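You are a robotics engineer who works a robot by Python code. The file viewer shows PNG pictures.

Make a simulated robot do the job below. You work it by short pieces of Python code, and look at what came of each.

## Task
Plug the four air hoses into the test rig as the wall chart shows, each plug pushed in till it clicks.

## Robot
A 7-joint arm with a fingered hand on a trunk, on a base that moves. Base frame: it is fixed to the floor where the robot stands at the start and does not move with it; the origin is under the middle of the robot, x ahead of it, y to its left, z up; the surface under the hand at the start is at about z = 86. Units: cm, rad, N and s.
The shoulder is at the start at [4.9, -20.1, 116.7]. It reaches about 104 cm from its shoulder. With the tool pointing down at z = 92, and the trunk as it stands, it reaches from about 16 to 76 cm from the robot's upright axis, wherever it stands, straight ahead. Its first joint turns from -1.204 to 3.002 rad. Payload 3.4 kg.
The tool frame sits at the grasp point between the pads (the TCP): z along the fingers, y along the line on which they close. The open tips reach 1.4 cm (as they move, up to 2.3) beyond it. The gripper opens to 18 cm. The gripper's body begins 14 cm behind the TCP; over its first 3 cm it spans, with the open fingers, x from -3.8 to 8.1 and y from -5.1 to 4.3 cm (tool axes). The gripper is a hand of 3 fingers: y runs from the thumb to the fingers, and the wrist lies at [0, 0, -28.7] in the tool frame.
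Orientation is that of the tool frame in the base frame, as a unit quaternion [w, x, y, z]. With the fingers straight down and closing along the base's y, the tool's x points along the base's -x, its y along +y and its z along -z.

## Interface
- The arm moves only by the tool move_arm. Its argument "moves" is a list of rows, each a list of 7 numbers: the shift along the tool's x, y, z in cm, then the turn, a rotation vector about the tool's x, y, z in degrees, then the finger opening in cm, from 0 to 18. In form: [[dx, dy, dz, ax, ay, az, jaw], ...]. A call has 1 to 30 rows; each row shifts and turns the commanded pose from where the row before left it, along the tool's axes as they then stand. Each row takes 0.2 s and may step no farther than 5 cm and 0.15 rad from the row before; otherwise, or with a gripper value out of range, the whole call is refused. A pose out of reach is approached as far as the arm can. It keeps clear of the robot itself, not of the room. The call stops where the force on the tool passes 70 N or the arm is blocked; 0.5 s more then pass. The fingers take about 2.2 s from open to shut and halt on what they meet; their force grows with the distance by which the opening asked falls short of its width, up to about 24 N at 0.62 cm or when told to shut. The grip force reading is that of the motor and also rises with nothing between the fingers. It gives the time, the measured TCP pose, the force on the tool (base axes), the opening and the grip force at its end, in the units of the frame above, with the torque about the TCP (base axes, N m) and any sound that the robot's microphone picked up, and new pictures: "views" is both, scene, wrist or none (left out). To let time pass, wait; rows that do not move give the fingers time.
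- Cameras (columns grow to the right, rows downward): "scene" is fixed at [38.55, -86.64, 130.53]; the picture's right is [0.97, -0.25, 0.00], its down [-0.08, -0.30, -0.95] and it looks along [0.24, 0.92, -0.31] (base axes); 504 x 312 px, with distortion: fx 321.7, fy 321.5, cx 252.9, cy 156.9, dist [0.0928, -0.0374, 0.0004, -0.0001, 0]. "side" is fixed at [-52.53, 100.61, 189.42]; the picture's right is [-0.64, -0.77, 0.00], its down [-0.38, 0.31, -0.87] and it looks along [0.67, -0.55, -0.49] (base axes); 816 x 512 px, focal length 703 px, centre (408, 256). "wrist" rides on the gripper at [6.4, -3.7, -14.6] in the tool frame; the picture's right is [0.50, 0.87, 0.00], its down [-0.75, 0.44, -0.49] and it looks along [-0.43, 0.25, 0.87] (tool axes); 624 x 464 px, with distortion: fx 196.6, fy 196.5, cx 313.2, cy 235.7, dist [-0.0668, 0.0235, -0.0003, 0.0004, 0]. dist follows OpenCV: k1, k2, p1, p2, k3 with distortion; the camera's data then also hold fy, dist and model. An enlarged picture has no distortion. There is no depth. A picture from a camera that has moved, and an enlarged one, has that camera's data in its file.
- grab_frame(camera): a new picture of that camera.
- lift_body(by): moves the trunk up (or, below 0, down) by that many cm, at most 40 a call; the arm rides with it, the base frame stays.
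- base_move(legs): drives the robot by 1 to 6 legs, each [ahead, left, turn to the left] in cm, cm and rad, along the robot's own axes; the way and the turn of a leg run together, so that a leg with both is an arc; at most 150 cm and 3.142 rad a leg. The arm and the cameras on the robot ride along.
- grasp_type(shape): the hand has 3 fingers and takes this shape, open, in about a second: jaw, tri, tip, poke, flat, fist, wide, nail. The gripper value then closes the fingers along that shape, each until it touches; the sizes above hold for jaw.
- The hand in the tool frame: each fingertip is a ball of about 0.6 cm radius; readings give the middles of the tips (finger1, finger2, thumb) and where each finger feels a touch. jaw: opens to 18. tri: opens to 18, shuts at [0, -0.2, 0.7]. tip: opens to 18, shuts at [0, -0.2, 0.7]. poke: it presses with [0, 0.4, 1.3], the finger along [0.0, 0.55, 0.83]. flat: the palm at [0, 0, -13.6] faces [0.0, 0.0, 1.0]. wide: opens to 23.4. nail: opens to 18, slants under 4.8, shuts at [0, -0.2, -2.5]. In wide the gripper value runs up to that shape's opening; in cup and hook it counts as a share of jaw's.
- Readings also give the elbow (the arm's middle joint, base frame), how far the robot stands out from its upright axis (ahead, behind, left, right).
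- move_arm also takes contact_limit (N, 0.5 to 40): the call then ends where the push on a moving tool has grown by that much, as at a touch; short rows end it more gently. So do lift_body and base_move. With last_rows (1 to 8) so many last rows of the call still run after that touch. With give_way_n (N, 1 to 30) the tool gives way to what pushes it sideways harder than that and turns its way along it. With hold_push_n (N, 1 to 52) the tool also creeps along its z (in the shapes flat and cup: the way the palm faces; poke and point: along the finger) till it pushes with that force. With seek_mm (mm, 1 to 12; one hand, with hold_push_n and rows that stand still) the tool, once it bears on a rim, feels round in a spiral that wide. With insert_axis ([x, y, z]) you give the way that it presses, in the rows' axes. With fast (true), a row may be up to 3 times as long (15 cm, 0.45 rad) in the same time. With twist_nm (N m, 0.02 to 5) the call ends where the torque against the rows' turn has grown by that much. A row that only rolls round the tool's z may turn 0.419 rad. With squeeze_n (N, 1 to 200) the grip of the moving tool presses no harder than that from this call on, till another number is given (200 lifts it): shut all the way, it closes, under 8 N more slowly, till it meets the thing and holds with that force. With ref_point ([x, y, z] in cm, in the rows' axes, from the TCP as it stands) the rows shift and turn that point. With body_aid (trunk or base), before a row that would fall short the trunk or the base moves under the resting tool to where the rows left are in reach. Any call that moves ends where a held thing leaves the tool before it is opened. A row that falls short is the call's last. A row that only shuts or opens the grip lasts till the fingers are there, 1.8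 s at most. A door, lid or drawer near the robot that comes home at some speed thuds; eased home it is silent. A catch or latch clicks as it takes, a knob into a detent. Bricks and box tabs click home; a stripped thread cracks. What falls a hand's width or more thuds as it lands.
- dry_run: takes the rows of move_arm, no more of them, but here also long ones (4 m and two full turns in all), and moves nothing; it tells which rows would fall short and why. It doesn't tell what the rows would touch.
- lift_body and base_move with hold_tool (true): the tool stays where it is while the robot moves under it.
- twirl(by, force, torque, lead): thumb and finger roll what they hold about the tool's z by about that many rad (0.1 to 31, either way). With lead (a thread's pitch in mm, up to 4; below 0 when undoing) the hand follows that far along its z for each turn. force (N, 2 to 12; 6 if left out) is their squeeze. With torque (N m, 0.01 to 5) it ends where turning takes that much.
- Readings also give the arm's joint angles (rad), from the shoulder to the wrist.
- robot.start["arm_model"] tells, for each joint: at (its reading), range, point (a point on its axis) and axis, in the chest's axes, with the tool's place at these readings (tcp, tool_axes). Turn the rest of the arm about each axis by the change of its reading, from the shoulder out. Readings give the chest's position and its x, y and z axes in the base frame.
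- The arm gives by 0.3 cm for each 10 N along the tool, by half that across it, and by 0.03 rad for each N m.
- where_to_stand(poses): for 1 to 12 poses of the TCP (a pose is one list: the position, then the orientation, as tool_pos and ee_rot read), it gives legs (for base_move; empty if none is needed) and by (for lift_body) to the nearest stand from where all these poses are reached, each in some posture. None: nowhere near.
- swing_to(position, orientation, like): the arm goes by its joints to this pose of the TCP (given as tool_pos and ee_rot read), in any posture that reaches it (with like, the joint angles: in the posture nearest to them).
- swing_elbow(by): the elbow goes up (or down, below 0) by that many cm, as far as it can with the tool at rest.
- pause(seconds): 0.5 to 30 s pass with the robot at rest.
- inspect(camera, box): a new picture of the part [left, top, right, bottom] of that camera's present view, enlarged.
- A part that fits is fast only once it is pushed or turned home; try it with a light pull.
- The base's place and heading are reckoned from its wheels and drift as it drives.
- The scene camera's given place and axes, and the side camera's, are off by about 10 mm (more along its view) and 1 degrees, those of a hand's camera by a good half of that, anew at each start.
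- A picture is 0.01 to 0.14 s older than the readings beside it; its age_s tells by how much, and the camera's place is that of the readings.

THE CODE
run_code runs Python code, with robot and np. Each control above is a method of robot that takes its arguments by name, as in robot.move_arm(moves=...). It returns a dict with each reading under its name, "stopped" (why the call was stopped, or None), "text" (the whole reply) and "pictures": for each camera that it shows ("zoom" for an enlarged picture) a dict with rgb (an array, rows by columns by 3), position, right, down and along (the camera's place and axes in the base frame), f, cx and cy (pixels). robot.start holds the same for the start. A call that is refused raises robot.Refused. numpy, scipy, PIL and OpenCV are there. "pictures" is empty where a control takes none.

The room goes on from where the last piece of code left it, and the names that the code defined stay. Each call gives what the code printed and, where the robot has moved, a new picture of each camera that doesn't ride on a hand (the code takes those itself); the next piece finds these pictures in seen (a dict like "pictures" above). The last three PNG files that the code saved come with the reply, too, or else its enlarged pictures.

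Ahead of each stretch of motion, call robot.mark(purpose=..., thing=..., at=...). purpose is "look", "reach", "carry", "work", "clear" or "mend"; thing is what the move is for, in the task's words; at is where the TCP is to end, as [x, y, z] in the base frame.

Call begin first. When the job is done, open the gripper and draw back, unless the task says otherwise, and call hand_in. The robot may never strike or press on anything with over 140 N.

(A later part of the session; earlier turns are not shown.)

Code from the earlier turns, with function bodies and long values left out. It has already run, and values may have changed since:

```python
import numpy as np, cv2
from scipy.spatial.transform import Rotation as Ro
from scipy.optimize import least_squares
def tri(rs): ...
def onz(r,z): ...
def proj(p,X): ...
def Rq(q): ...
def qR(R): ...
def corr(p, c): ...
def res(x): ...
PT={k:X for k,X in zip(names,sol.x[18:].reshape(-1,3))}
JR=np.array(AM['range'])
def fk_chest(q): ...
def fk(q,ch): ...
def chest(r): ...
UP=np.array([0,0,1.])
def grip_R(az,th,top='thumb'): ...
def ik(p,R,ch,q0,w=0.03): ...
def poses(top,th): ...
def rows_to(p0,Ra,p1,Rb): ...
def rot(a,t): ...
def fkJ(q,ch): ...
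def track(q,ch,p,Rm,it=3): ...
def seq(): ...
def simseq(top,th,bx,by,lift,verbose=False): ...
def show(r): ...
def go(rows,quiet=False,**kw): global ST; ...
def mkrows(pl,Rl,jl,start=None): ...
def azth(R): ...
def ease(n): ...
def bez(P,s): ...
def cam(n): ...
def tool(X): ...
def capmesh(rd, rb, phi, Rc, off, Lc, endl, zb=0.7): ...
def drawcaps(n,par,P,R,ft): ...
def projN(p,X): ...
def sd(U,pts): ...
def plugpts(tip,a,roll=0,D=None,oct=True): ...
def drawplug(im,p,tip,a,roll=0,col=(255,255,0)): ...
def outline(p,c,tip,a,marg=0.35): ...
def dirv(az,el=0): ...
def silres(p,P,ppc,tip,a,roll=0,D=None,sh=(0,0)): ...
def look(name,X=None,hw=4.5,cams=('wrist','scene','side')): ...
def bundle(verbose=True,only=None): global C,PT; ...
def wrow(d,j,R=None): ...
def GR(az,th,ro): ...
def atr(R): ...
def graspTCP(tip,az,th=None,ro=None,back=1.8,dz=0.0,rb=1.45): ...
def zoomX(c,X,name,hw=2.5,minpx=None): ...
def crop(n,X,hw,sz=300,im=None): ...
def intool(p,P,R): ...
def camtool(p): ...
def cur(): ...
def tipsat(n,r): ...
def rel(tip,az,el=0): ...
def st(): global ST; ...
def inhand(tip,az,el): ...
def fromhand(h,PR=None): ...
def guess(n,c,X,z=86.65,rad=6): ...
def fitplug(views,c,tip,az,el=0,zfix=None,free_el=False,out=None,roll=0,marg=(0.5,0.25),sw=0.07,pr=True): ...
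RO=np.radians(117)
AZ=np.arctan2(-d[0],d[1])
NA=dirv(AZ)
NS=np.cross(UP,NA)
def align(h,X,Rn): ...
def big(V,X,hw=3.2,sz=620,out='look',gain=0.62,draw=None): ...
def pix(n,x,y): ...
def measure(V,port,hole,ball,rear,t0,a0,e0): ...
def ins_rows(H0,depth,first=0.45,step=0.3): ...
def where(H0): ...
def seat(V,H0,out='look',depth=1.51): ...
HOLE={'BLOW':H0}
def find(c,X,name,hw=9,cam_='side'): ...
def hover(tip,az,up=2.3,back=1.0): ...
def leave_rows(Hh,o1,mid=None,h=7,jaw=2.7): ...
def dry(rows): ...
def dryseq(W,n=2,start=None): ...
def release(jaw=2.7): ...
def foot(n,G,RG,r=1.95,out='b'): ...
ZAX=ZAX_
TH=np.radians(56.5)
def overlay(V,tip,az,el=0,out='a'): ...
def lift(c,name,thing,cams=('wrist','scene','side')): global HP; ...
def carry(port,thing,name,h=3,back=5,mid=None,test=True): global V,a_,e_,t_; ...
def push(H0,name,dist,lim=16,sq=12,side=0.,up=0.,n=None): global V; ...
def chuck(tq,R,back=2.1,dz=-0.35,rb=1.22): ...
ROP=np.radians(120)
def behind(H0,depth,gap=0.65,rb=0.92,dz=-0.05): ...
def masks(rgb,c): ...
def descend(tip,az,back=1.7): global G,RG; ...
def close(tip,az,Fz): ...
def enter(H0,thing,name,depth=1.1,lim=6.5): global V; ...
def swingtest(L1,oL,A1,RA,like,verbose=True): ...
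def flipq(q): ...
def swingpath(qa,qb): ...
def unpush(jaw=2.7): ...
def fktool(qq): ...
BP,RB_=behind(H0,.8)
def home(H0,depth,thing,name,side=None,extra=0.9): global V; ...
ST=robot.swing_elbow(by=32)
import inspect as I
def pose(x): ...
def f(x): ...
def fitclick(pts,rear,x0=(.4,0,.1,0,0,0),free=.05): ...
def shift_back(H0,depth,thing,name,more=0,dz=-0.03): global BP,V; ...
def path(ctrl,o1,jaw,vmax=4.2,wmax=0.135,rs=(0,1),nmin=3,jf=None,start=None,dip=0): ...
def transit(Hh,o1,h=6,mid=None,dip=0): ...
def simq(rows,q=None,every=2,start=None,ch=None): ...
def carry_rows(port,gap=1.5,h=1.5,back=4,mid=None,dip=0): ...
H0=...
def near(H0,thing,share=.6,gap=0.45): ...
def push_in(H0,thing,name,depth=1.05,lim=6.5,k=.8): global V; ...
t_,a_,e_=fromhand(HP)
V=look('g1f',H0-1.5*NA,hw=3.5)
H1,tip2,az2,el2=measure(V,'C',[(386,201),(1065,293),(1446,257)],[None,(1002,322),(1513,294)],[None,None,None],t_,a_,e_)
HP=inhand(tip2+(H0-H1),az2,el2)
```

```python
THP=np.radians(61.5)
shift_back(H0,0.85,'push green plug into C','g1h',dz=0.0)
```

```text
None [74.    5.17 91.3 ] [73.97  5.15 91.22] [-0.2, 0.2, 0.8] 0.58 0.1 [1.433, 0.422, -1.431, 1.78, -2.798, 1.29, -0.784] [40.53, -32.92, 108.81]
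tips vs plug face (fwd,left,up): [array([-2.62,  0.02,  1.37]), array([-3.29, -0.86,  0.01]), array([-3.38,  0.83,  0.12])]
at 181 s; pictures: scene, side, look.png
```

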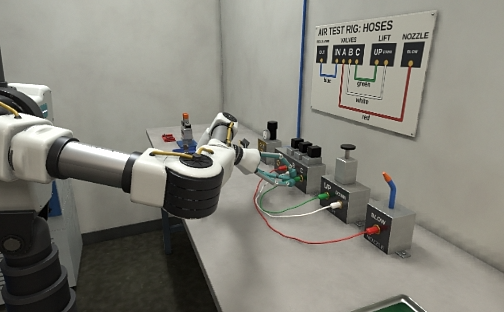

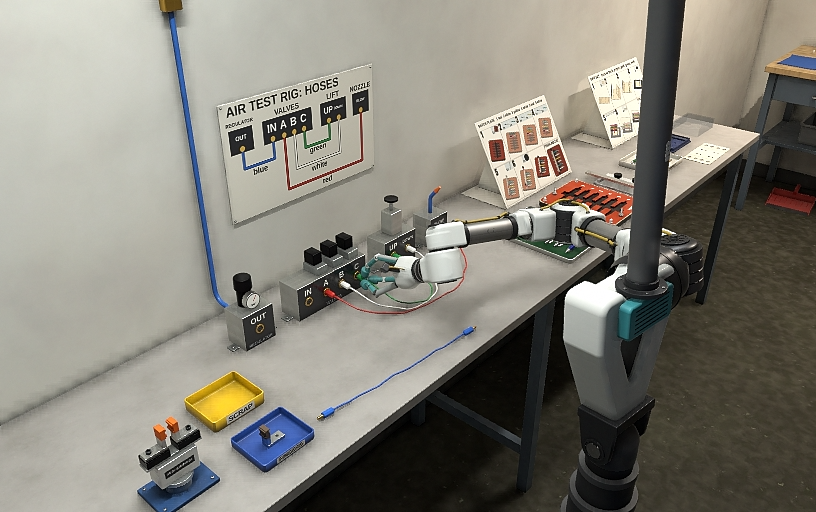

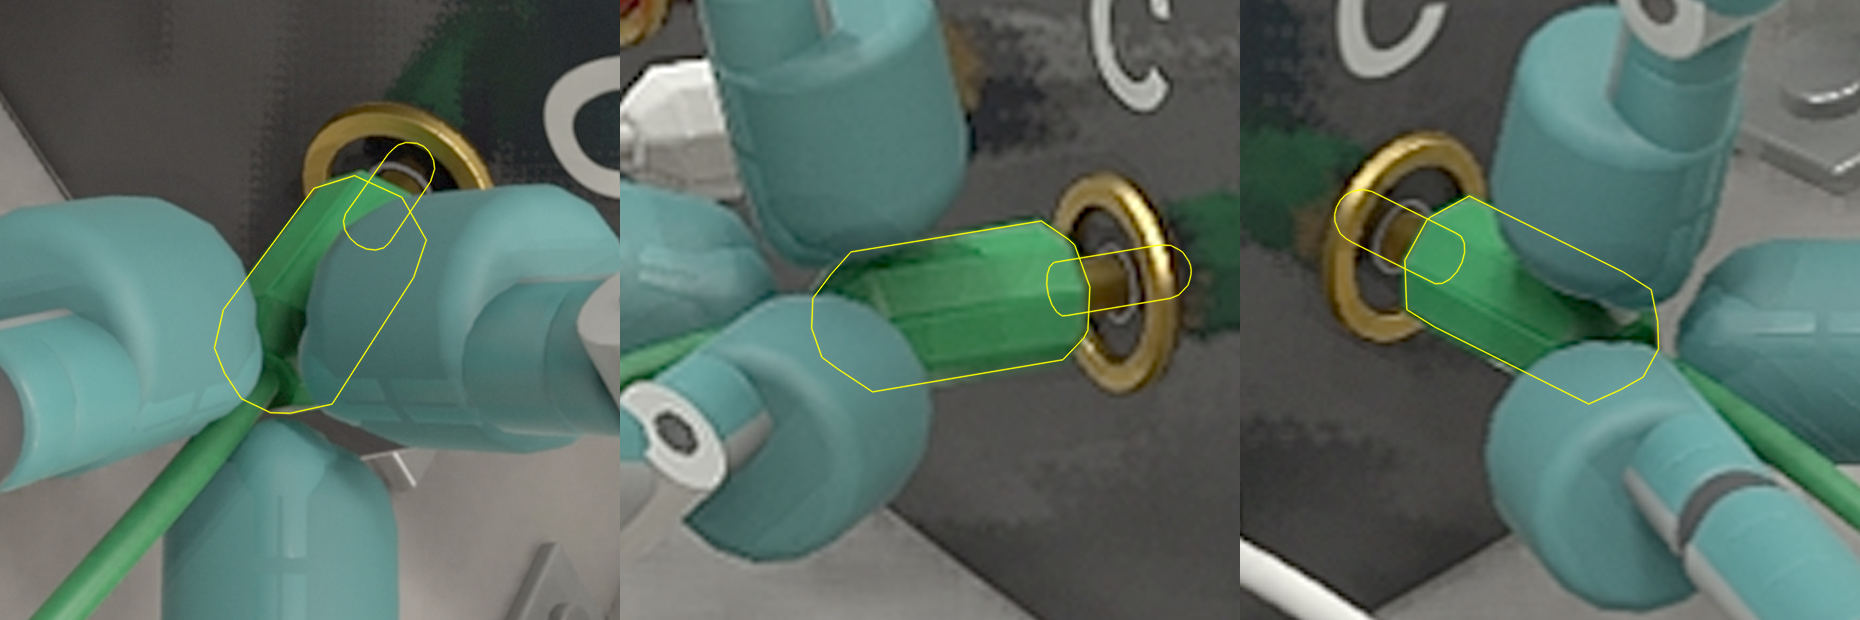

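```python
r=home(H0,0.85,'push green plug into C','g1i',extra=0.95);print(r['joint angles'],r['elbow'])
```

```text
dist 2.35 side 0.01 up -0.1
None heard None F [-4.21 -0.53 -0.2 ] gap 0.73 0.1
tips vs plug face (fwd,left,up): [array([-1.  , -0.09,  1.28]), array([-1.53, -1.34, -0.03]), array([-1.71,  0.97, -0.15])]
touch: [None, array([-1.62, -1.  , -0.06]), array([-1.65,  0.53, -0.17])]
[1.438, 0.398, -1.426, 1.691, -2.784, 1.236, -0.813] [40.89, -31.92, 108.52]
at 183 s; pictures: scene, side, look.png
```

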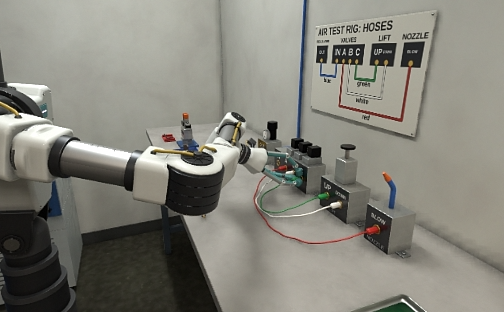

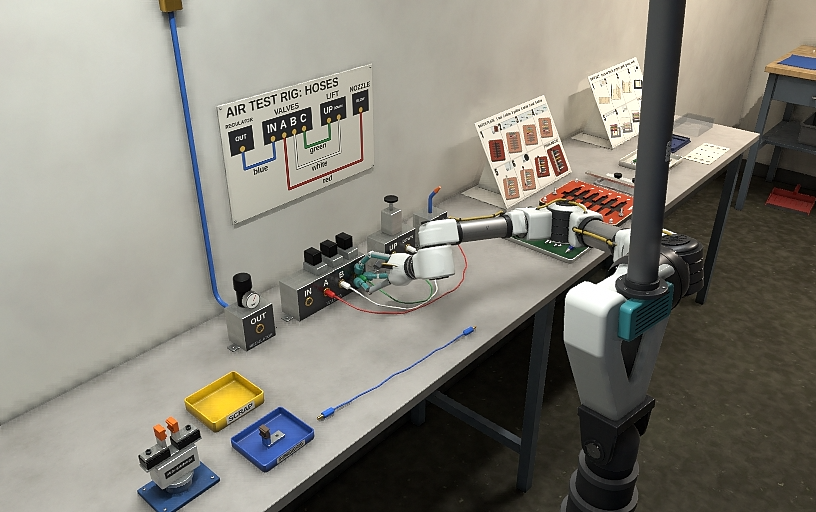

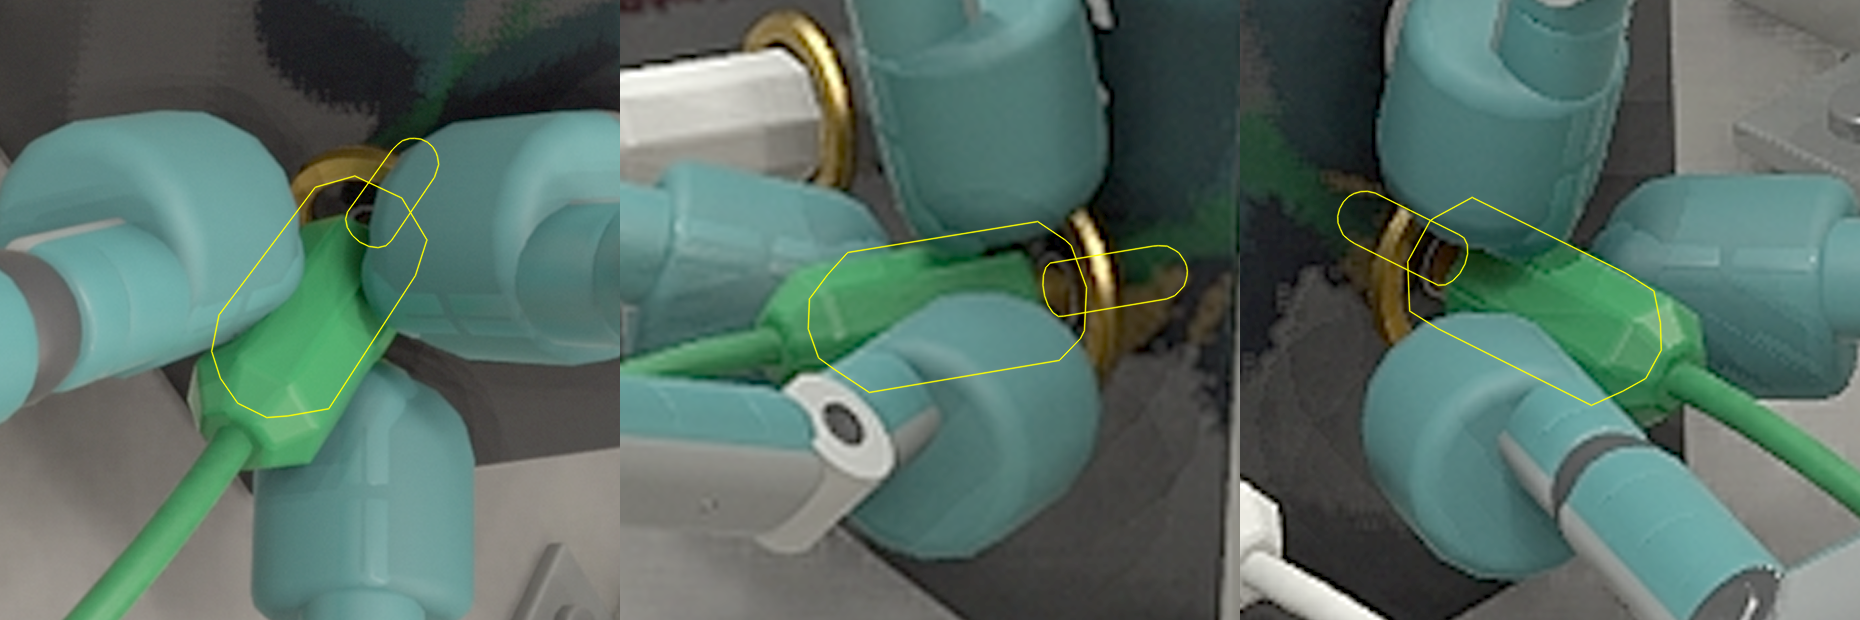

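```python
def shift_back(H0,depth,thing,name,dz=-0.1,gap=0.45,jaw=0.3,purpose='work'):
    global V,BP
    P,R=cur();F=np.array(ST['contact_force']);Pc=P-F*0.035
    BP,RB_=behind(H0,depth,gap=gap,dz=dz)
    robot.mark(purpose=purpose,thing=thing,at=[float(x) for x in BP])
    rows=[wrow([0,0,0],2.0,R)]+list(path([BP],[AZ,THP,ROP],2.0,vmax=.9,wmax=.11,start=(Pc,R)))+[wrow([0,0,0],jaw,RB_)]
    r=go(rows,quiet=True,squeeze_n=200);print(r['stopped'],r.get('heard'),cur()[0],BP,r['contact_force'],r['finger_gap'],r['finger_force'],r['joint angles'],r['elbow']);rel(H0+NA*depth,AZ)
    V=look(name,H0-3*NA);big(V,H0-2.2*NA,hw=3.2,draw=lambda im,p,n:drawplug(im,p,H0+NA*depth,NA))
def home(H0,depth,thing,name,side=None,extra=0.9,jaw=0.3):
    global V
    P,R=cur();tp=[P+R.apply(t) for t in ST['fingertips']];m=(tp[1]+tp[2])/2-H0
    dist=-2.6-m@NA+extra;side=-(m@NS)*.6 if side is None else side;up=(-0.1-m[2])*.6
    n=int(np.ceil(dist/.25));print('dist',round(dist,2),'side',round(side,2),'up',round(up,2))
    robot.mark(purpose='work',thing=thing,at=[float(x) for x in P+NA*(dist-extra)])
    rows=[wrow(NA*dist/n+(NS*side+UP*up)*(i<2)/2,jaw,R) for i in range(n)]
    r=go(rows,contact_limit=25,quiet=True);F=np.array(r['contact_force'])
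    print(r['stopped'],'heard',r.get('heard'),'F',np.array([F@NA,F@NS,F[2]]),'gap',r['finger_gap'],r['finger_force']);rel(H0+NA*1.51,AZ)
    V=look(name,H0-2*NA);seat(V,H0);return r
shift_back(H0,1.05,'push green plug into C','g1j',purpose='mend')
```

```text
None None [74.05  5.39 91.41] [74.41  5.21 91.12] [-2.0, -0.7, 0.5] 0.02 5.5 [1.429, 0.415, -1.431, 1.77, -2.801, 1.286, -0.785] [40.48, -32.63, 108.37]
tips vs plug face (fwd,left,up): [array([-2.83,  0.16,  1.21]), array([-3.33, -0.47,  0.15]), array([-3.26,  0.64,  0.34])]
touch: [array([-2.36,  0.18,  0.69]), array([-2.96, -0.16,  0.16]), None]
at 187 s; pictures: scene, side, look.png
```

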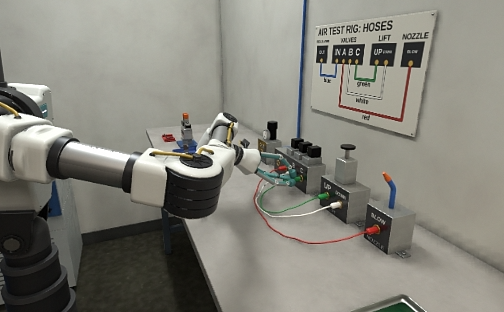

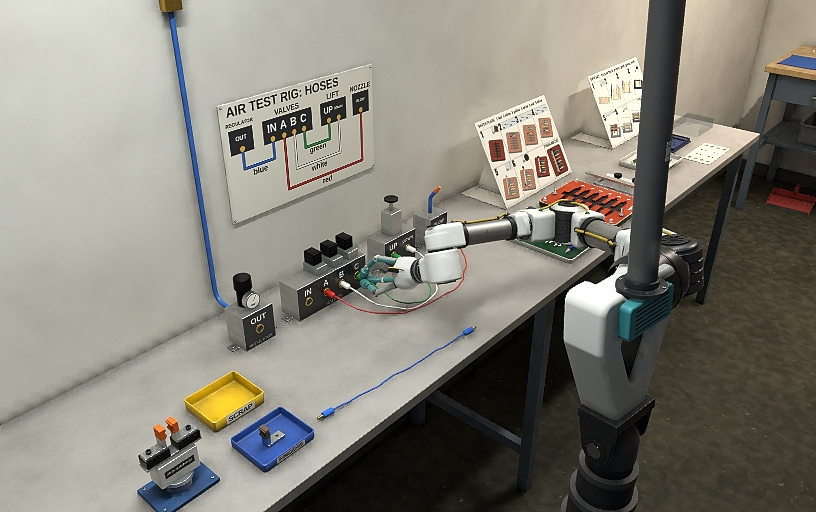

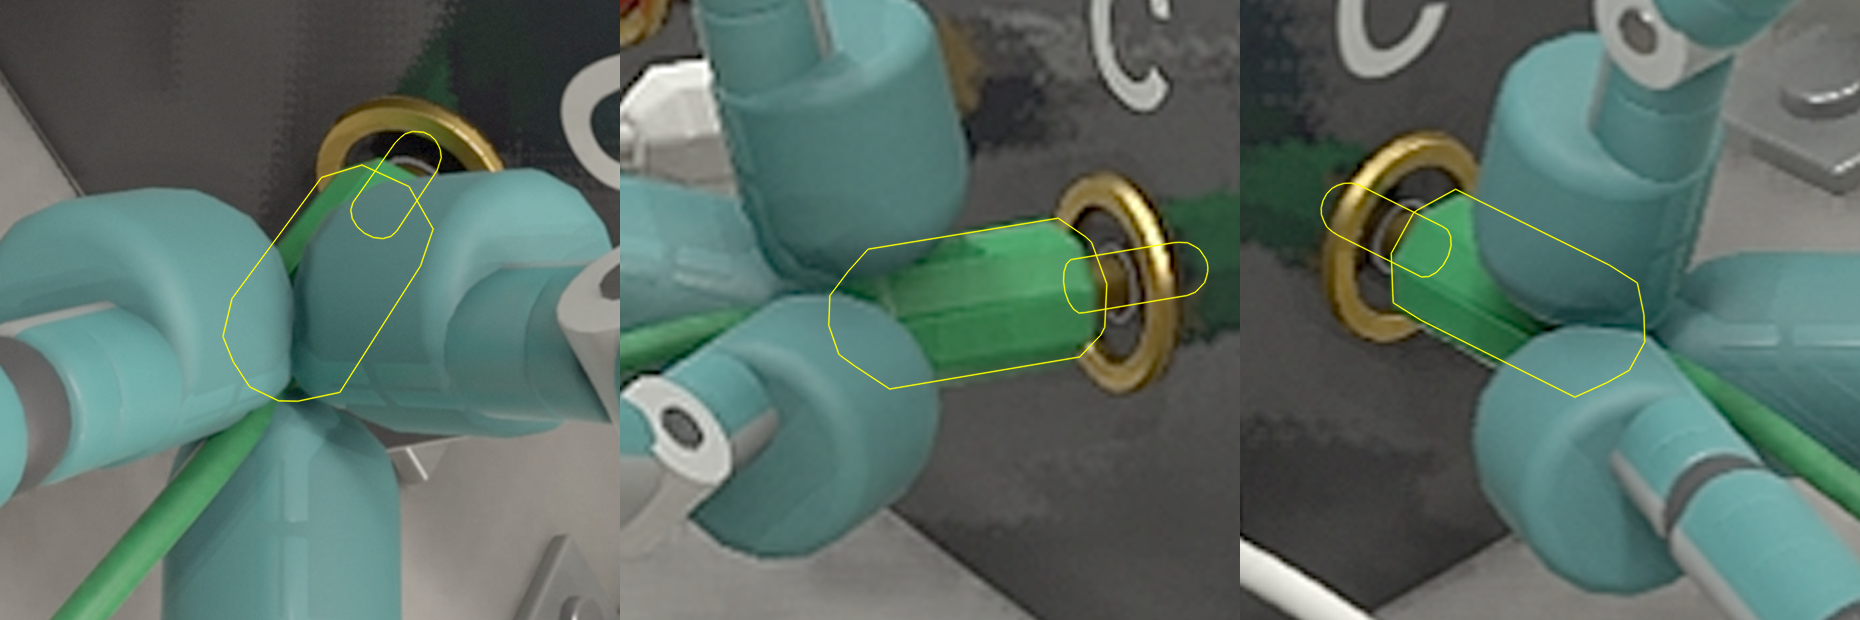

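```python
r=home(H0,1.0,'push green plug into C','g1k',extra=0.85);print(r['joint angles'],r['elbow'])
```

```text
dist 2.01 side -0.05 up -0.21
stopped in row 8: the force on the tool changed by as much as was asked; the commanded pose now lies on the row's line, as far along as the tool got heard None F [-9.54 -1.1   5.1 ] gap 0.02 5.6
tips vs plug face (fwd,left,up): [array([-2.96,  0.17,  0.91]), array([-3.49, -0.44, -0.11]), array([-3.37,  0.59,  0.37])]
touch: [array([-2.78,  0.28,  0.56]), array([-2.99, -0.31, -0.24]), None]
[1.431, 0.41, -1.429, 1.749, -2.791, 1.274, -0.796] [40.61, -32.6, 108.51]
at 189 s; pictures: scene, side, look.png
```

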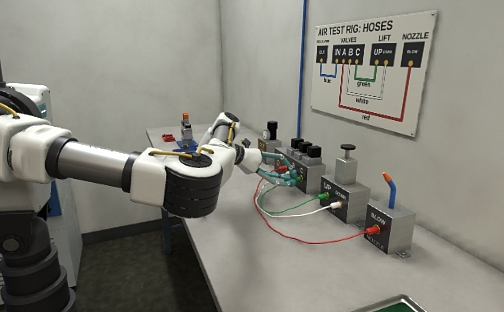

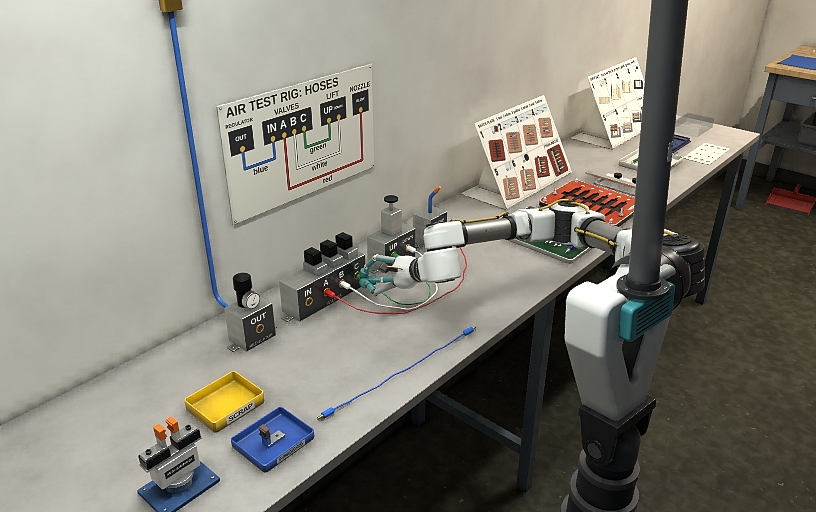

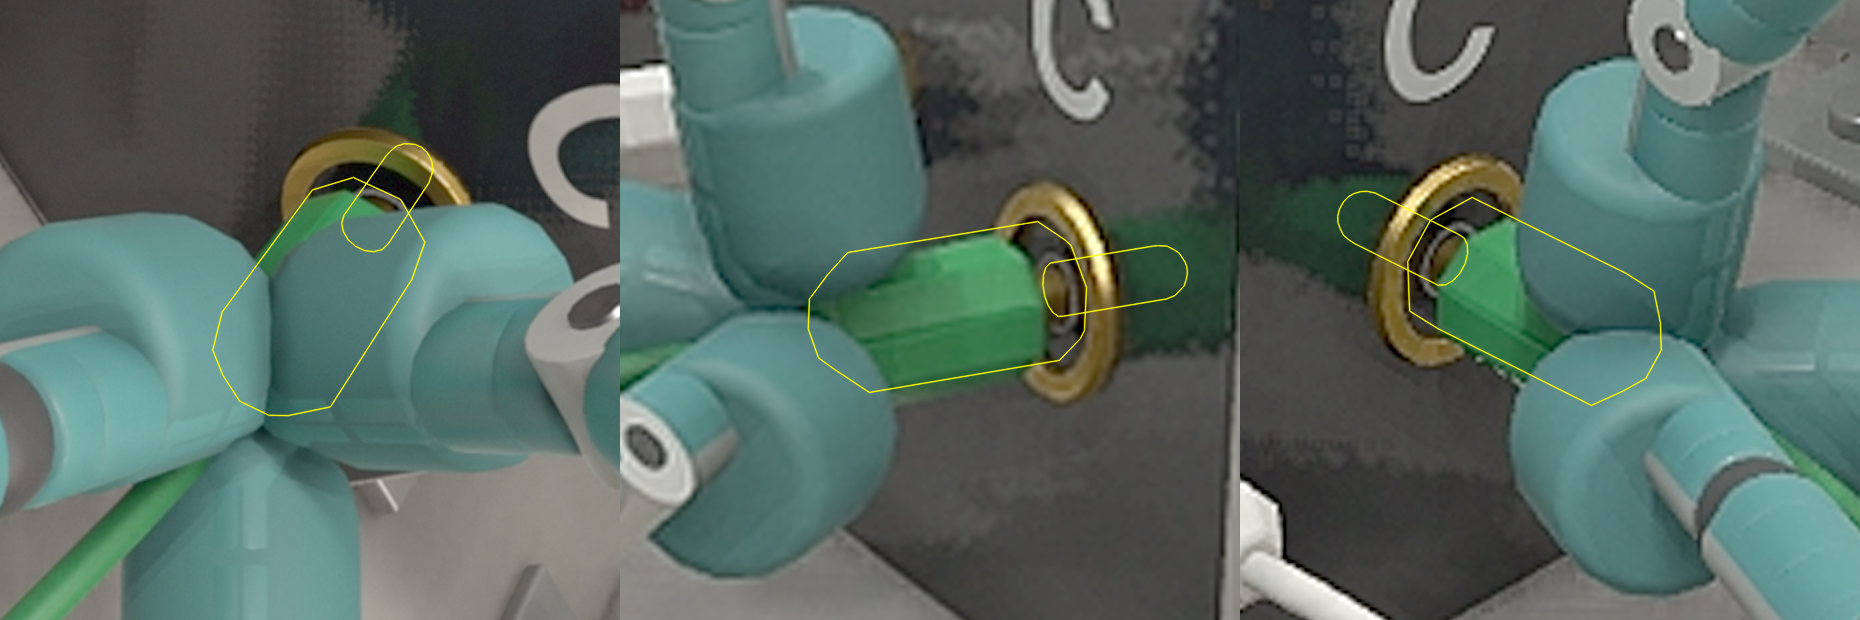

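```python
P,R=cur();robot.mark(purpose='work',thing='push green plug into C',at=[float(v) for v in P+UP*.3+NA*.3])
def FF():
    F=np.array(ST['contact_force']);return np.array([F@NA,F@NS,F[2]])
r=go([wrow(UP*.15+NA*.05-NS*.04,.3,R),wrow(UP*.15+NA*.1,.3,R),wrow(NA*.15,.3,R)],contact_limit=18,quiet=True)
print(r['stopped'],r.get('heard'),FF(),r['finger_gap'],r['finger_force'],cur()[0]-P);rel(H0+NA*1.51,AZ)
V=look('g1l',H0-2*NA);seat(V,H0)
```

```text
None None [-13.59  -0.44   2.  ] 0.02 5.0 [-0.05 -0.08  0.11]
tips vs plug face (fwd,left,up): [array([-3.02,  0.1 ,  1.02]), array([-3.55, -0.51,  0.  ]), array([-3.36,  0.63,  0.32])]
touch: [None, array([-3.  , -0.44, -0.29]), None]
at 190 s; pictures: scene, side, look.png
```

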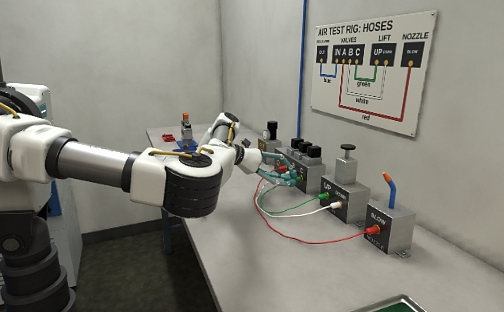

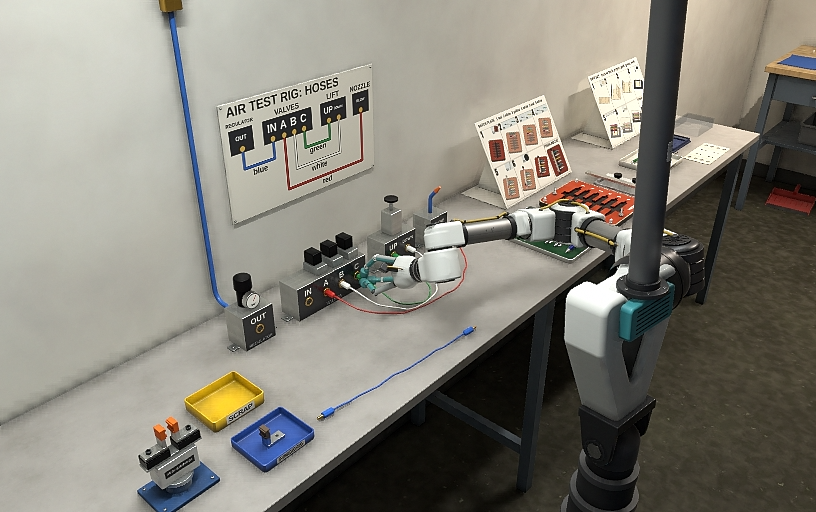

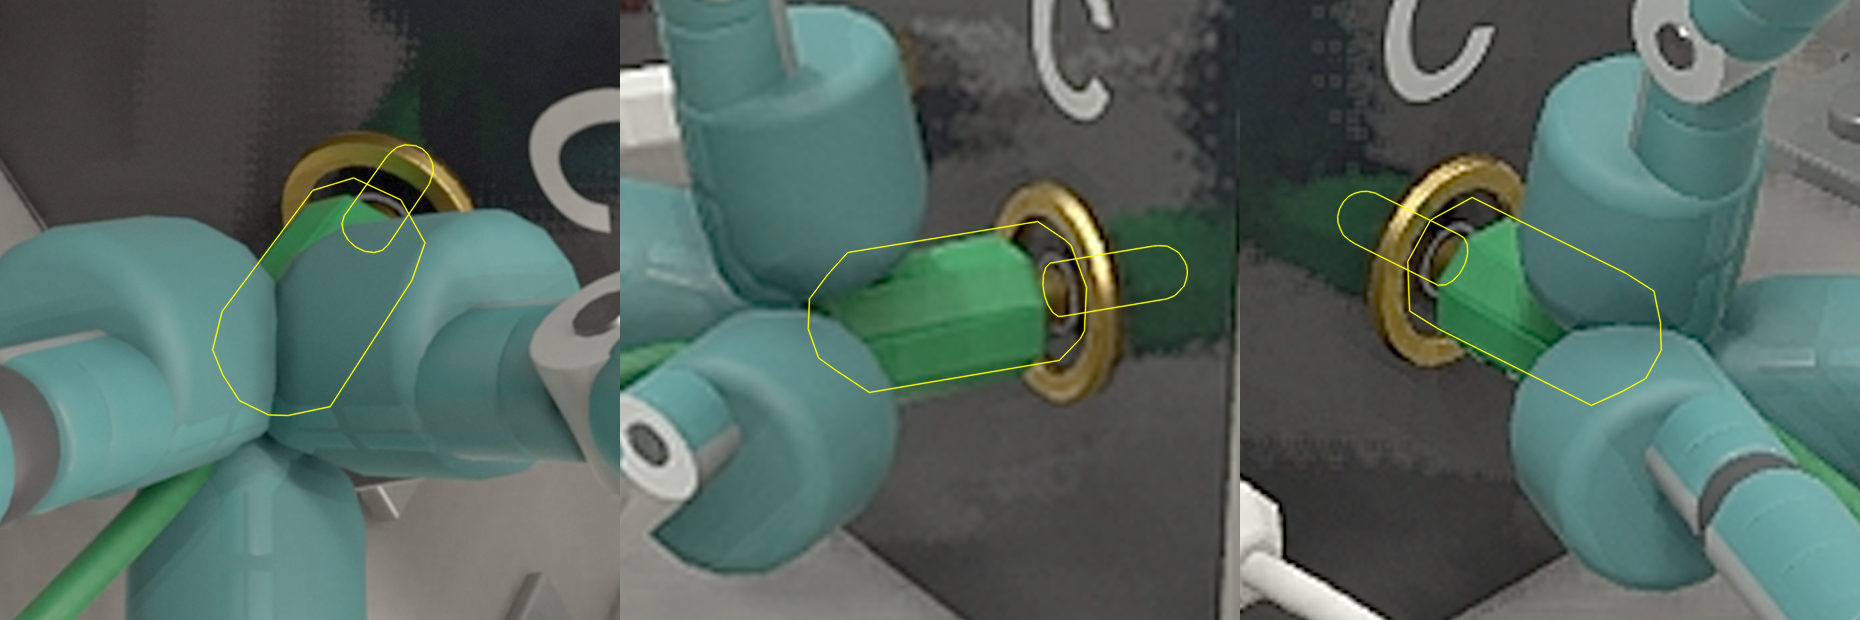

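```python
P,R=cur();robot.mark(purpose='work',thing='push green plug into C',at=[float(v) for v in P+UP*.1+NA*.45])
r=go([wrow(UP*.08+NA*.15,.3,R),wrow(UP*.04+NA*.15,.3,R),wrow(NA*.15,.3,R),wrow(NA*.15,.3,R)],contact_limit=18,quiet=True)
print(r['stopped'],r.get('heard'),FF(),r['finger_gap'],r['finger_force'],cur()[0]-P);rel(H0+NA*1.51,AZ)
V=look('g1m',H0-2*NA);seat(V,H0)
```

```text
None snap [-15.04  -0.74   1.6 ] 0.02 4.7 [0.45 0.05 0.04]
tips vs plug face (fwd,left,up): [array([-2.6 ,  0.16,  0.94]), array([-3.14, -0.52, -0.05]), array([-2.91,  0.61,  0.36])]
touch: [None, array([-2.6 , -0.39, -0.3 ]), None]
at 191 s; pictures: scene, side, look.png
```

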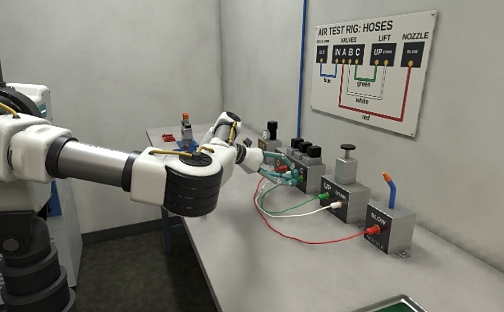

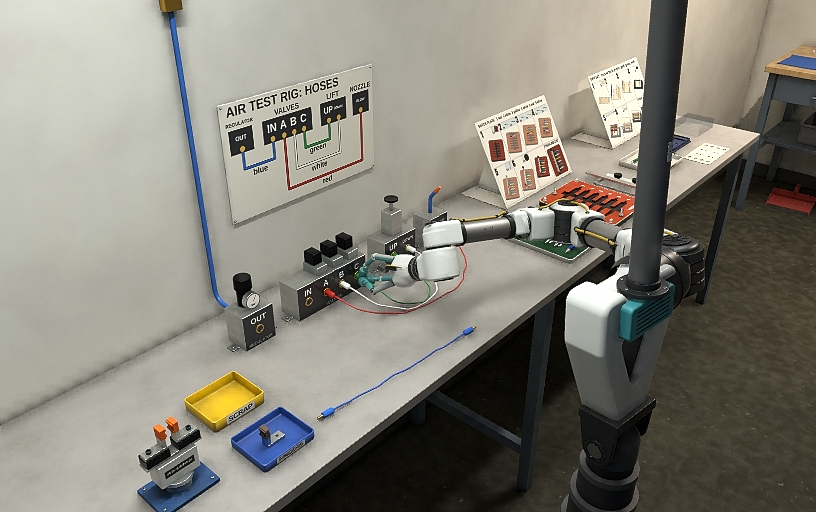

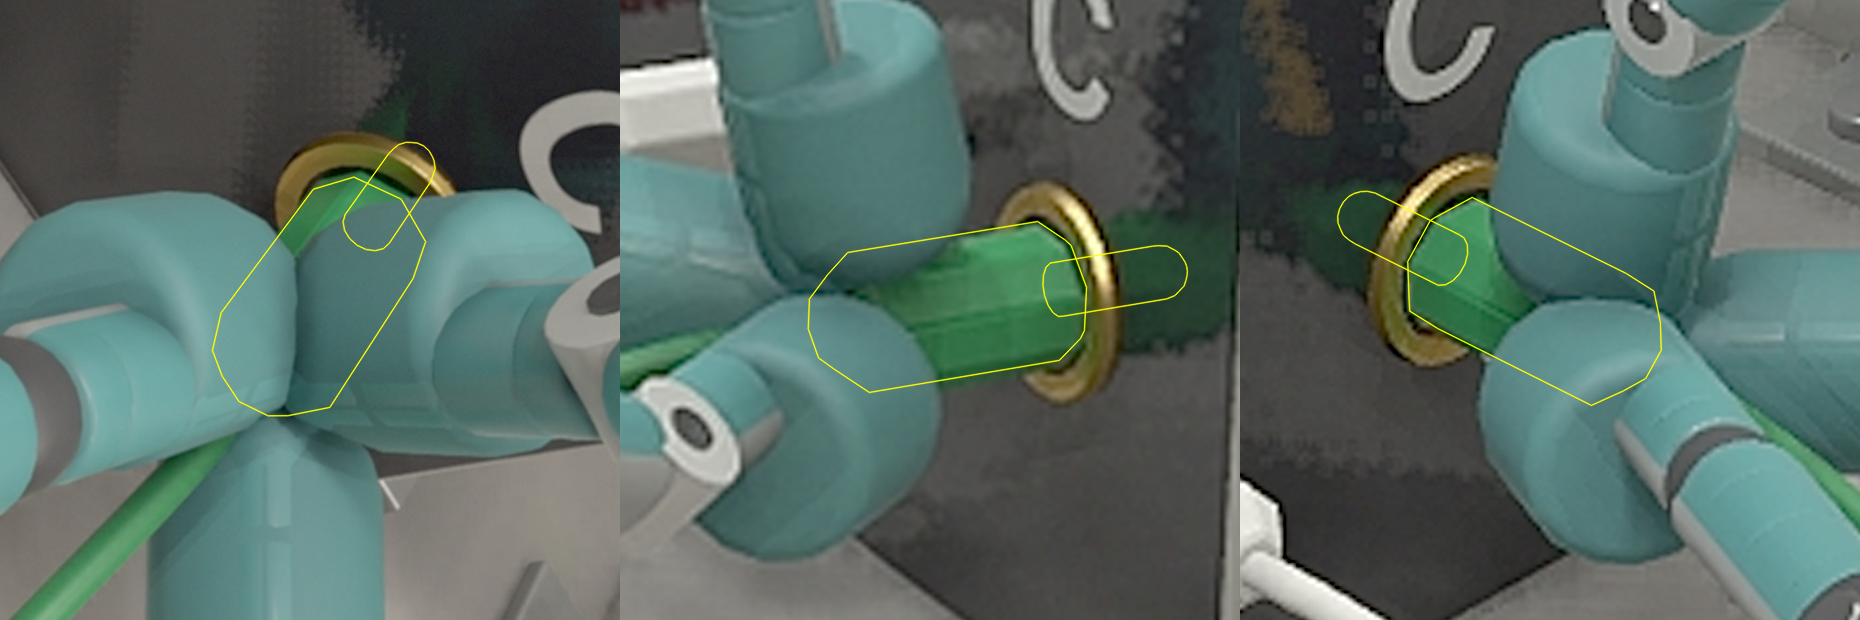

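```python
HOLE['C']=H0.copy()
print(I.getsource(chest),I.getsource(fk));print(ST['text'][-620:])
t1,a1,V1=find('b',[42.9,41,ZAX],'b1a');tb1,ab1,_=fitplug(V1,'b',t1,a1,zfix=ZAX,out='a',sw=0.03)
t2,a2,V2=find('b',[44.8,-4,ZAX],'b2a');tb2,ab2,_=fitplug(V2,'b',t2,a2,zfix=ZAX,out='b',sw=0.03)
```

```text
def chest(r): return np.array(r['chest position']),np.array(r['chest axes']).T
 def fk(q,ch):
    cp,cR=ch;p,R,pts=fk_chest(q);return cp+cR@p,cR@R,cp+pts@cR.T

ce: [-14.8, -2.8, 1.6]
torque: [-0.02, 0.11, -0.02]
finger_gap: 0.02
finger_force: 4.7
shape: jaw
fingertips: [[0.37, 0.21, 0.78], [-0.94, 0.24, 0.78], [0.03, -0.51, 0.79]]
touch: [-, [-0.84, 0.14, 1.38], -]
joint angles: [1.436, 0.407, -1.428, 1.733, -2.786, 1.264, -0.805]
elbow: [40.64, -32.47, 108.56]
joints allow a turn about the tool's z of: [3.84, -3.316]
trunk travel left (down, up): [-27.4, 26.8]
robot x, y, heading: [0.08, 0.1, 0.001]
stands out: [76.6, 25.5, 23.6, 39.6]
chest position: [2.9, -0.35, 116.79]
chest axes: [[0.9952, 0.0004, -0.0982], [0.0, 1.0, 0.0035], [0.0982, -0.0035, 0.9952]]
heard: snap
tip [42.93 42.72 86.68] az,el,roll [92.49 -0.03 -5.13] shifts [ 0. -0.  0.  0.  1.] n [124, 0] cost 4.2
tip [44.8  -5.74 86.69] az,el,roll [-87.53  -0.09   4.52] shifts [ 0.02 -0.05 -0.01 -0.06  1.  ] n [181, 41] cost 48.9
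at 191 s; pictures: a.png, b.png
```

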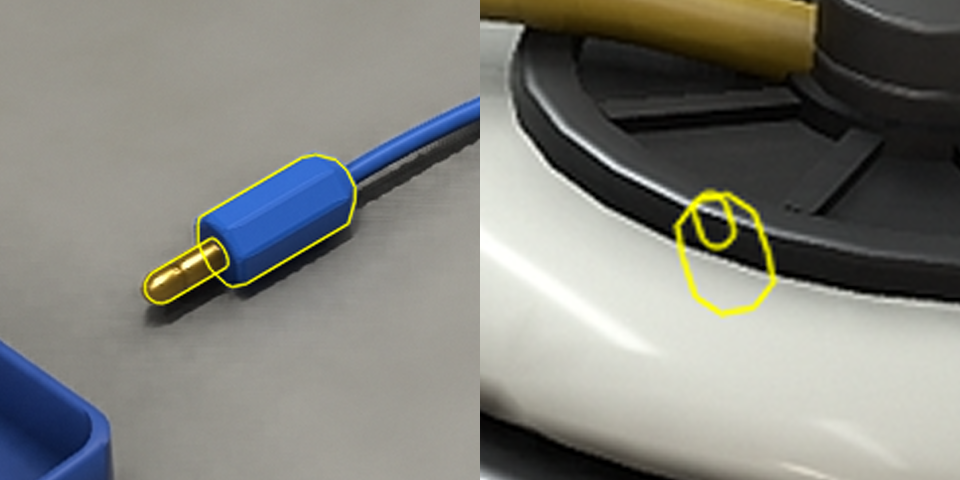

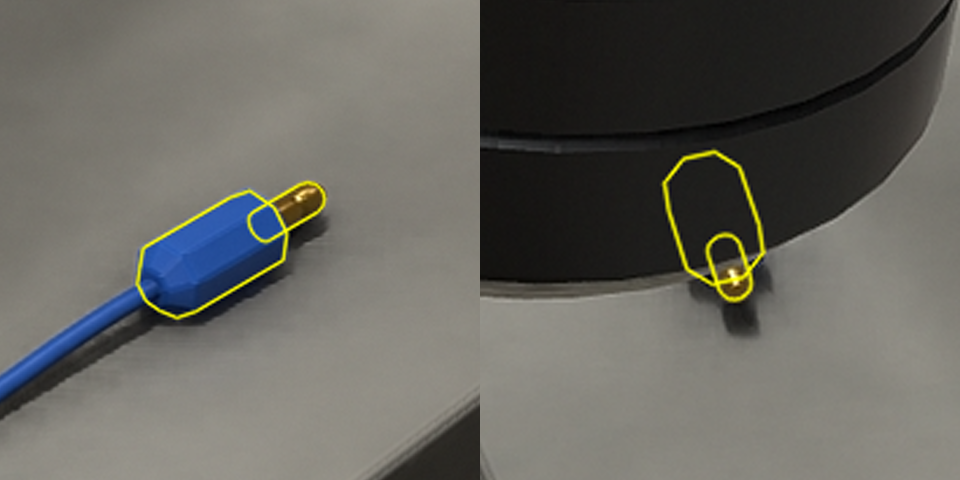

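```python
ch0=chest(ST)
def chs(x,y,h=0,dz=0):
    Rz=Ro.from_rotvec([0,0,h]).as_matrix();return Rz@ch0[0]+[x,y,dz],Rz@ch0[1]
def ikz(p,R,ch,q0,ez):
    def f(q):
        pp,RR,pts=fk(q,ch)
        return np.r_[(pp-p),20*Ro.from_matrix(RR@R.as_matrix().T).as_rotvec(),.3*(pts[3][2]-ez),0.01*(q-q0)]
    s=least_squares(f,q0);return s.x,np.linalg.norm(s.fun[:6]),fk(s.x,ch)[2][3]
THP=np.radians(62)
POS={'b2':graspTCP(tb2,ab2,dz=.08,rb=1.3),'IN':behind(PT['IN'],1.0),'b1':graspTCP(tb1,ab1,dz=.08,rb=1.3),'OUT':behind(PT['OUT'],1.0)}
SEED={'b2':[1.9,0,-2,1.6,-2.2,1.8,0.5],'IN':[1.43,.4,-1.43,1.7,-2.7,1.26,-.8],'b1':[1.4,.5,-1.5,1.6,-1.5,.6,-2.4],'OUT':[1.43,.2,-1.43,1.4,-2.6,1.26,-.8]}
for st in [(0,0,0),(0,15,0),(0,22,0),(3,30,0),(0,22,.14),(-3,22,0)]:
    print(st)
    for k,(p,R) in POS.items():
        for ez in (108.5,122):
            q,e,el=ikz(p,R,chs(*st),np.array(SEED[k],float),ez);m=np.minimum(q-JR[:,0],JR[:,1]-q)
            print('  ',k,ez,q.round(2),'err',round(e,2),'margin',m.min().round(2),'j',m.argmin()+1,el.round(0))
```

```text
(0, 0, 0)
   b2 108.5 [ 1.45 -0.08 -1.61  1.33 -2.02  2.46  0.8 ] err 0.0 margin -0.45 j 6 [ 42. -14. 109.]
   b2 122 [ 1.86 -0.23 -2.16  1.31 -1.4   1.99  0.87] err 0.0 margin 0.01 j 6 [ 41.  -9. 122.]
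   IN 108.5 [ 1.44  0.01 -1.47  1.47 -2.86  1.37 -0.72] err 0.0 margin 0.01 j 5 [ 42. -17. 108.]
   IN 122 [ 1.84 -0.11 -1.95  1.41 -2.49  1.18 -0.31] err 0.0 margin 0.29 j 2 [ 42. -13. 122.]
   b1 108.5 [ 1.47  0.08 -1.73  1.48 -1.38  0.43 -2.49] err 0.0 margin 0.48 j 2 [ 42. -20. 108.]
   b1 122 [ 1.78 -0.   -2.18  1.68  0.02 -0.01 -3.56] err 0.65 margin -0.56 j 7 [ 43. -17. 119.]
   OUT 108.5 [ 1.41 -0.42 -1.41  0.97 -2.95  1.31 -0.77] err 0.0 margin -0.09 j 5 [ 37.  -1. 109.]
   OUT 122 [ 1.91 -0.62 -2.22  0.83 -2.07  0.99 -0.36] err 0.0 margin -0.22 j 2 [ 34.   4. 122.]
(0, 15, 0)
   b2 108.5 [ 1.45  0.31 -1.61  1.71 -2.06  2.46  0.78] err 0.0 margin -0.45 j 6 [ 41. -14. 109.]
   b2 122 [ 1.85  0.17 -2.12  1.69 -1.6   2.02  0.92] err 0.0 margin -0.01 j 6 [ 43.  -9. 122.]
   IN 108.5 [ 1.43  0.39 -1.46  1.8  -2.82  1.33 -0.74] err 0.0 margin 0.04 j 5 [ 40. -17. 108.]
   IN 122 [ 1.84  0.28 -1.94  1.77 -2.63  1.18 -0.33] err 0.0 margin 0.23 j 5 [ 42. -13. 122.]
   b1 108.5 [ 1.45  0.47 -1.73  1.79 -1.3   0.44 -2.66] err 0.0 margin 0.34 j 7 [ 39. -20. 108.]
   b1 122 [ 1.81  0.38 -2.23  2.02  0.21 -0.01 -3.96] err 0.56 margin -0.96 j 7 [ 41. -17. 120.]
   OUT 108.5 [ 1.44  0.   -1.48  1.53 -2.86  1.43 -0.69] err 0.0 margin 0.0 j 5 [ 42.  -2. 109.]
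   OUT 122 [ 1.84 -0.12 -1.93  1.46 -2.5   1.24 -0.29] err 0.0 margin 0.28 j 2 [ 42.   2. 122.]
(0, 22, 0)
   b2 108.5 [ 1.43  0.49 -1.57  1.84 -2.15  2.46  0.68] err 0.0 margin -0.45 j 6 [ 39. -13. 109.]
   b2 122 [ 1.86  0.35 -2.13  1.81 -1.71  2.02  0.88] err 0.0 margin -0.02 j 6 [ 41.  -9. 122.]
   IN 108.5 [ 1.41  0.57 -1.43  1.9  -2.8   1.25 -0.78] err 0.0 margin 0.06 j 5 [ 38. -16. 109.]
   IN 122 [ 1.85  0.46 -1.96  1.88 -2.68  1.13 -0.36] err 0.0 margin 0.18 j 5 [ 40. -12. 122.]
   b1 108.5 [ 1.43  0.66 -1.73  1.88 -1.19  0.47 -2.84] err 0.0 margin 0.16 j 7 [ 36. -19. 108.]
   b1 122 [ 1.85  0.56 -2.28  2.18  0.69 -0.01 -4.53] err 0.35 margin -1.53 j 7 [ 38. -16. 121.]
   OUT 108.5 [ 1.44  0.19 -1.48  1.7  -2.84  1.42 -0.69] err 0.0 margin 0.02 j 5 [ 42.  -2. 109.]
   OUT 122 [ 1.83  0.07 -1.92  1.65 -2.57  1.26 -0.29] err 0.0 margin 0.29 j 5 [ 43.   2. 122.]
(3, 30, 0)
   b2 108.5 [ 1.39  0.73 -1.54  2.03 -2.22  2.45  0.61] err 0.0 margin -0.44 j 6 [ 37. -13. 109.]
   b2 122 [ 1.88  0.58 -2.16  2.   -1.82  2.03  0.87] err 0.0 margin -0.02 j 6 [ 41.  -9. 122.]
   IN 108.5 [ 1.36  0.8  -1.39  2.07 -2.78  1.19 -0.82] err 0.0 margin 0.08 j 5 [ 35. -16. 109.]
   IN 122 [ 1.88  0.69 -2.    2.06 -2.74  1.1  -0.38] err 0.0 margin 0.12 j 5 [ 39. -12. 122.]
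   b1 108.5 [ 1.37  0.9  -1.7   2.04 -1.14  0.52 -2.98] err 0.0 margin 0.02 j 7 [ 33. -18. 108.]
   b1 122 [ 1.93  0.77 -2.44  2.33  0.62  0.04 -4.6 ] err 0.0 margin -1.6 j 7 [ 36. -15. 122.]
   OUT 108.5 [ 1.43  0.4  -1.49  1.95 -2.84  1.45 -0.67] err 0.0 margin 0.02 j 5 [ 43.  -2. 109.]
   OUT 122 [ 1.84  0.28 -1.92  1.92 -2.65  1.32 -0.27] err 0.0 margin 0.21 j 5 [ 45.   2. 122.]
(0, 22, 0.14)
   b2 108.5 [ 1.41  0.66 -1.56  1.92 -2.08  2.46  0.77] err 0.0 margin -0.45 j 6 [ 41. -14. 109.]
   b2 122 [ 1.87  0.51 -2.17  1.9  -1.69  2.03  0.95] err 0.0 margin -0.02 j 6 [ 44.  -9. 122.]
   IN 108.5 [ 1.37  0.75 -1.39  2.   -2.81  1.31 -0.75] err 0.0 margin 0.05 j 5 [ 40. -17. 109.]
   IN 122 [ 1.87  0.63 -1.99  1.98 -2.7   1.19 -0.33] err 0.0 margin 0.16 j 5 [ 42. -13. 122.]
   b1 108.5 [ 1.38  0.83 -1.68  1.97 -1.29  0.46 -2.75] err 0.0 margin 0.26 j 7 [ 38. -20. 108.]
   b1 122 [ 1.86  0.74 -2.34  2.2   0.24 -0.01 -4.13] err 0.47 margin -1.12 j 7 [ 40. -17. 120.]
   OUT 108.5 [ 1.44  0.35 -1.47  1.8  -2.85  1.49 -0.65] err 0.0 margin 0.01 j 5 [ 45.  -2. 109.]
   OUT 122 [ 1.84  0.23 -1.93  1.75 -2.59  1.33 -0.25] err 0.0 margin 0.27 j 5 [ 45.   2. 122.]
(-3, 22, 0)
   b2 108.5 [ 1.43  0.48 -1.54  1.76 -2.23  2.44  0.56] err 0.0 margin -0.43 j 6 [ 36. -13. 109.]
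   b2 122 [ 1.85  0.34 -2.12  1.72 -1.74  2.01  0.79] err 0.0 margin -0.01 j 6 [ 38.  -8. 122.]
   IN 108.5 [ 1.41  0.55 -1.42  1.8  -2.78  1.19 -0.82] err 0.0 margin 0.08 j 5 [ 35. -15. 109.]
   IN 122 [ 1.85  0.44 -1.97  1.78 -2.66  1.06 -0.39] err 0.0 margin 0.2 j 5 [ 37. -12. 122.]
   b1 108.5 [ 1.43  0.64 -1.73  1.8  -1.08  0.5  -2.96] err 0.0 margin 0.04 j 7 [ 33. -18. 108.]
   b1 122 [ 1.88  0.53 -2.31  2.11  0.8   0.06 -4.61] err 0.0 margin -1.6 j 7 [ 36. -15. 122.]
   OUT 108.5 [ 1.44  0.18 -1.47  1.61 -2.84  1.35 -0.73] err 0.0 margin 0.03 j 5 [ 39.  -2. 109.]
   OUT 122 [ 1.83  0.06 -1.94  1.56 -2.56  1.18 -0.32] err 0.0 margin 0.3 j 5 [ 40.   3. 122.]
at 191 s; pictures: none, as the robot has not moved
```

```python
tip,az=np.array([44.79,-5.75,86.69]),np.radians(-87.8)
Hh,G,RG=hover(tip,az,up=2.0,back=.3)
rows=transit(Hh,[az,TH,RO],h=7,mid=[np.array([58,0,98.])],dip=8);print(len(rows),Hh);simq(rows)
dry(rows+[wrow(G-Hh-UP*.3,2.7,RG)])
```

```text
21 [44.6  -1.77 89.7 ]
0 [74.3  5.3 91.4] [ 1.85  0.31 -1.95  1.71 -2.6   1.1  -0.38] 0.0 [ 42. -29. 122.]
2 [72.8  5.1 92. ] [ 1.95  0.26 -2.06  1.76 -2.56  1.09 -0.26] 0.0 [ 41. -27. 126.]
4 [71.   4.7 93.5] [ 1.98  0.24 -2.02  1.77 -2.46  1.2  -0.24] 0.0 [ 41. -26. 127.]
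6 [67.9  3.9 95. ] [ 2.    0.17 -1.96  1.75 -2.29  1.4  -0.18] 0.0 [ 41. -24. 128.]
8 [63.6  2.8 96.1] [ 2.01  0.1  -1.9   1.71 -2.13  1.61 -0.06] 0.0 [ 41. -21. 129.]
10 [58.3  1.6 96.5] [ 2.09 -0.01 -1.96  1.66 -1.88  1.71  0.17] 0.0 [ 40. -17. 131.]
12 [53.   0.6 96.1] [ 2.18 -0.14 -2.08  1.61 -1.6   1.73  0.4 ] 0.0 [ 38. -12. 134.]
14 [48.5 -0.2 94.9] [ 2.18 -0.23 -2.16  1.54 -1.4   1.77  0.59] 0.0 [ 37.  -9. 133.]
16 [45.5 -0.9 93.1] [ 2.14 -0.29 -2.24  1.45 -1.25  1.82  0.73] 0.0 [ 38.  -7. 131.]
18 [44.2 -1.4 91.2] [ 2.06 -0.31 -2.29  1.35 -1.18  1.87  0.81] 0.0 [ 38.  -6. 128.]
20 [44.  -1.8 89.7] [ 2.02 -0.31 -2.3   1.34 -1.2   1.87  0.84] 0.0 [ 39.  -6. 127.]
every row is in reach
fingertips at the last pose, as now bent (base frame): [[44.7, -3.0, 87.1], [44.2, -2.5, 86.1], [45.2, -2.7, 86.5]]
at 191 s; pictures: scene, side
```

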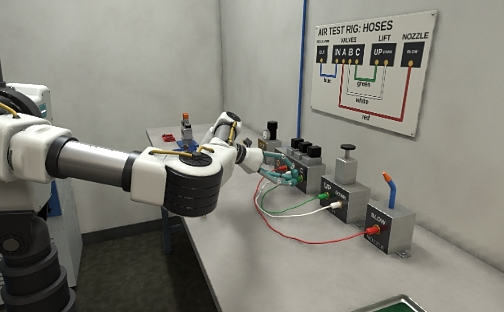

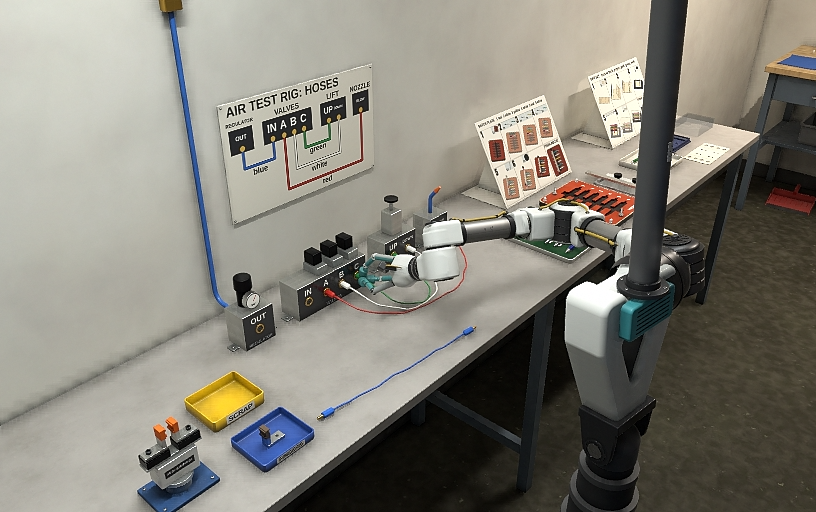

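```python
robot.mark(purpose='reach',thing='blue hose, first plug',at=[float(v) for v in Hh])
r=go(rows,quiet=True);print(r['stopped'],cur()[0],Hh,np.degrees(atr(cur()[1])),r['contact_force'],r['joint angles'],r['elbow'])
V=look('g1n',HOLE['C']-2*NA,cams=('scene','side'));seat(V,HOLE['C'],out='b')
V=look('b2b',tip-2*dirv(az));tip,az,_=fitplug(V,'b',tip,az,zfix=ZAX,out='a',sw=0.03)
```

```text
None [44.74 -2.07 89.45] [44.6  -1.77 89.7 ] [-87.55  56.34 116.61] [0.9, 0.2, -1.7] [1.918, -0.23, -2.147, 1.346, -1.351, 2.002, 0.89] [41.23, -8.82, 123.65]
tip [44.95 -5.89 86.69] az,el,roll [-87.59   0.1    2.6 ] shifts [-0.   -0.02 -0.16 -0.09  0.03  0.07  0.99] n [148, 125, 118] cost 21.1
at 196 s; pictures: scene, side, b.png, look.png, a.png
```

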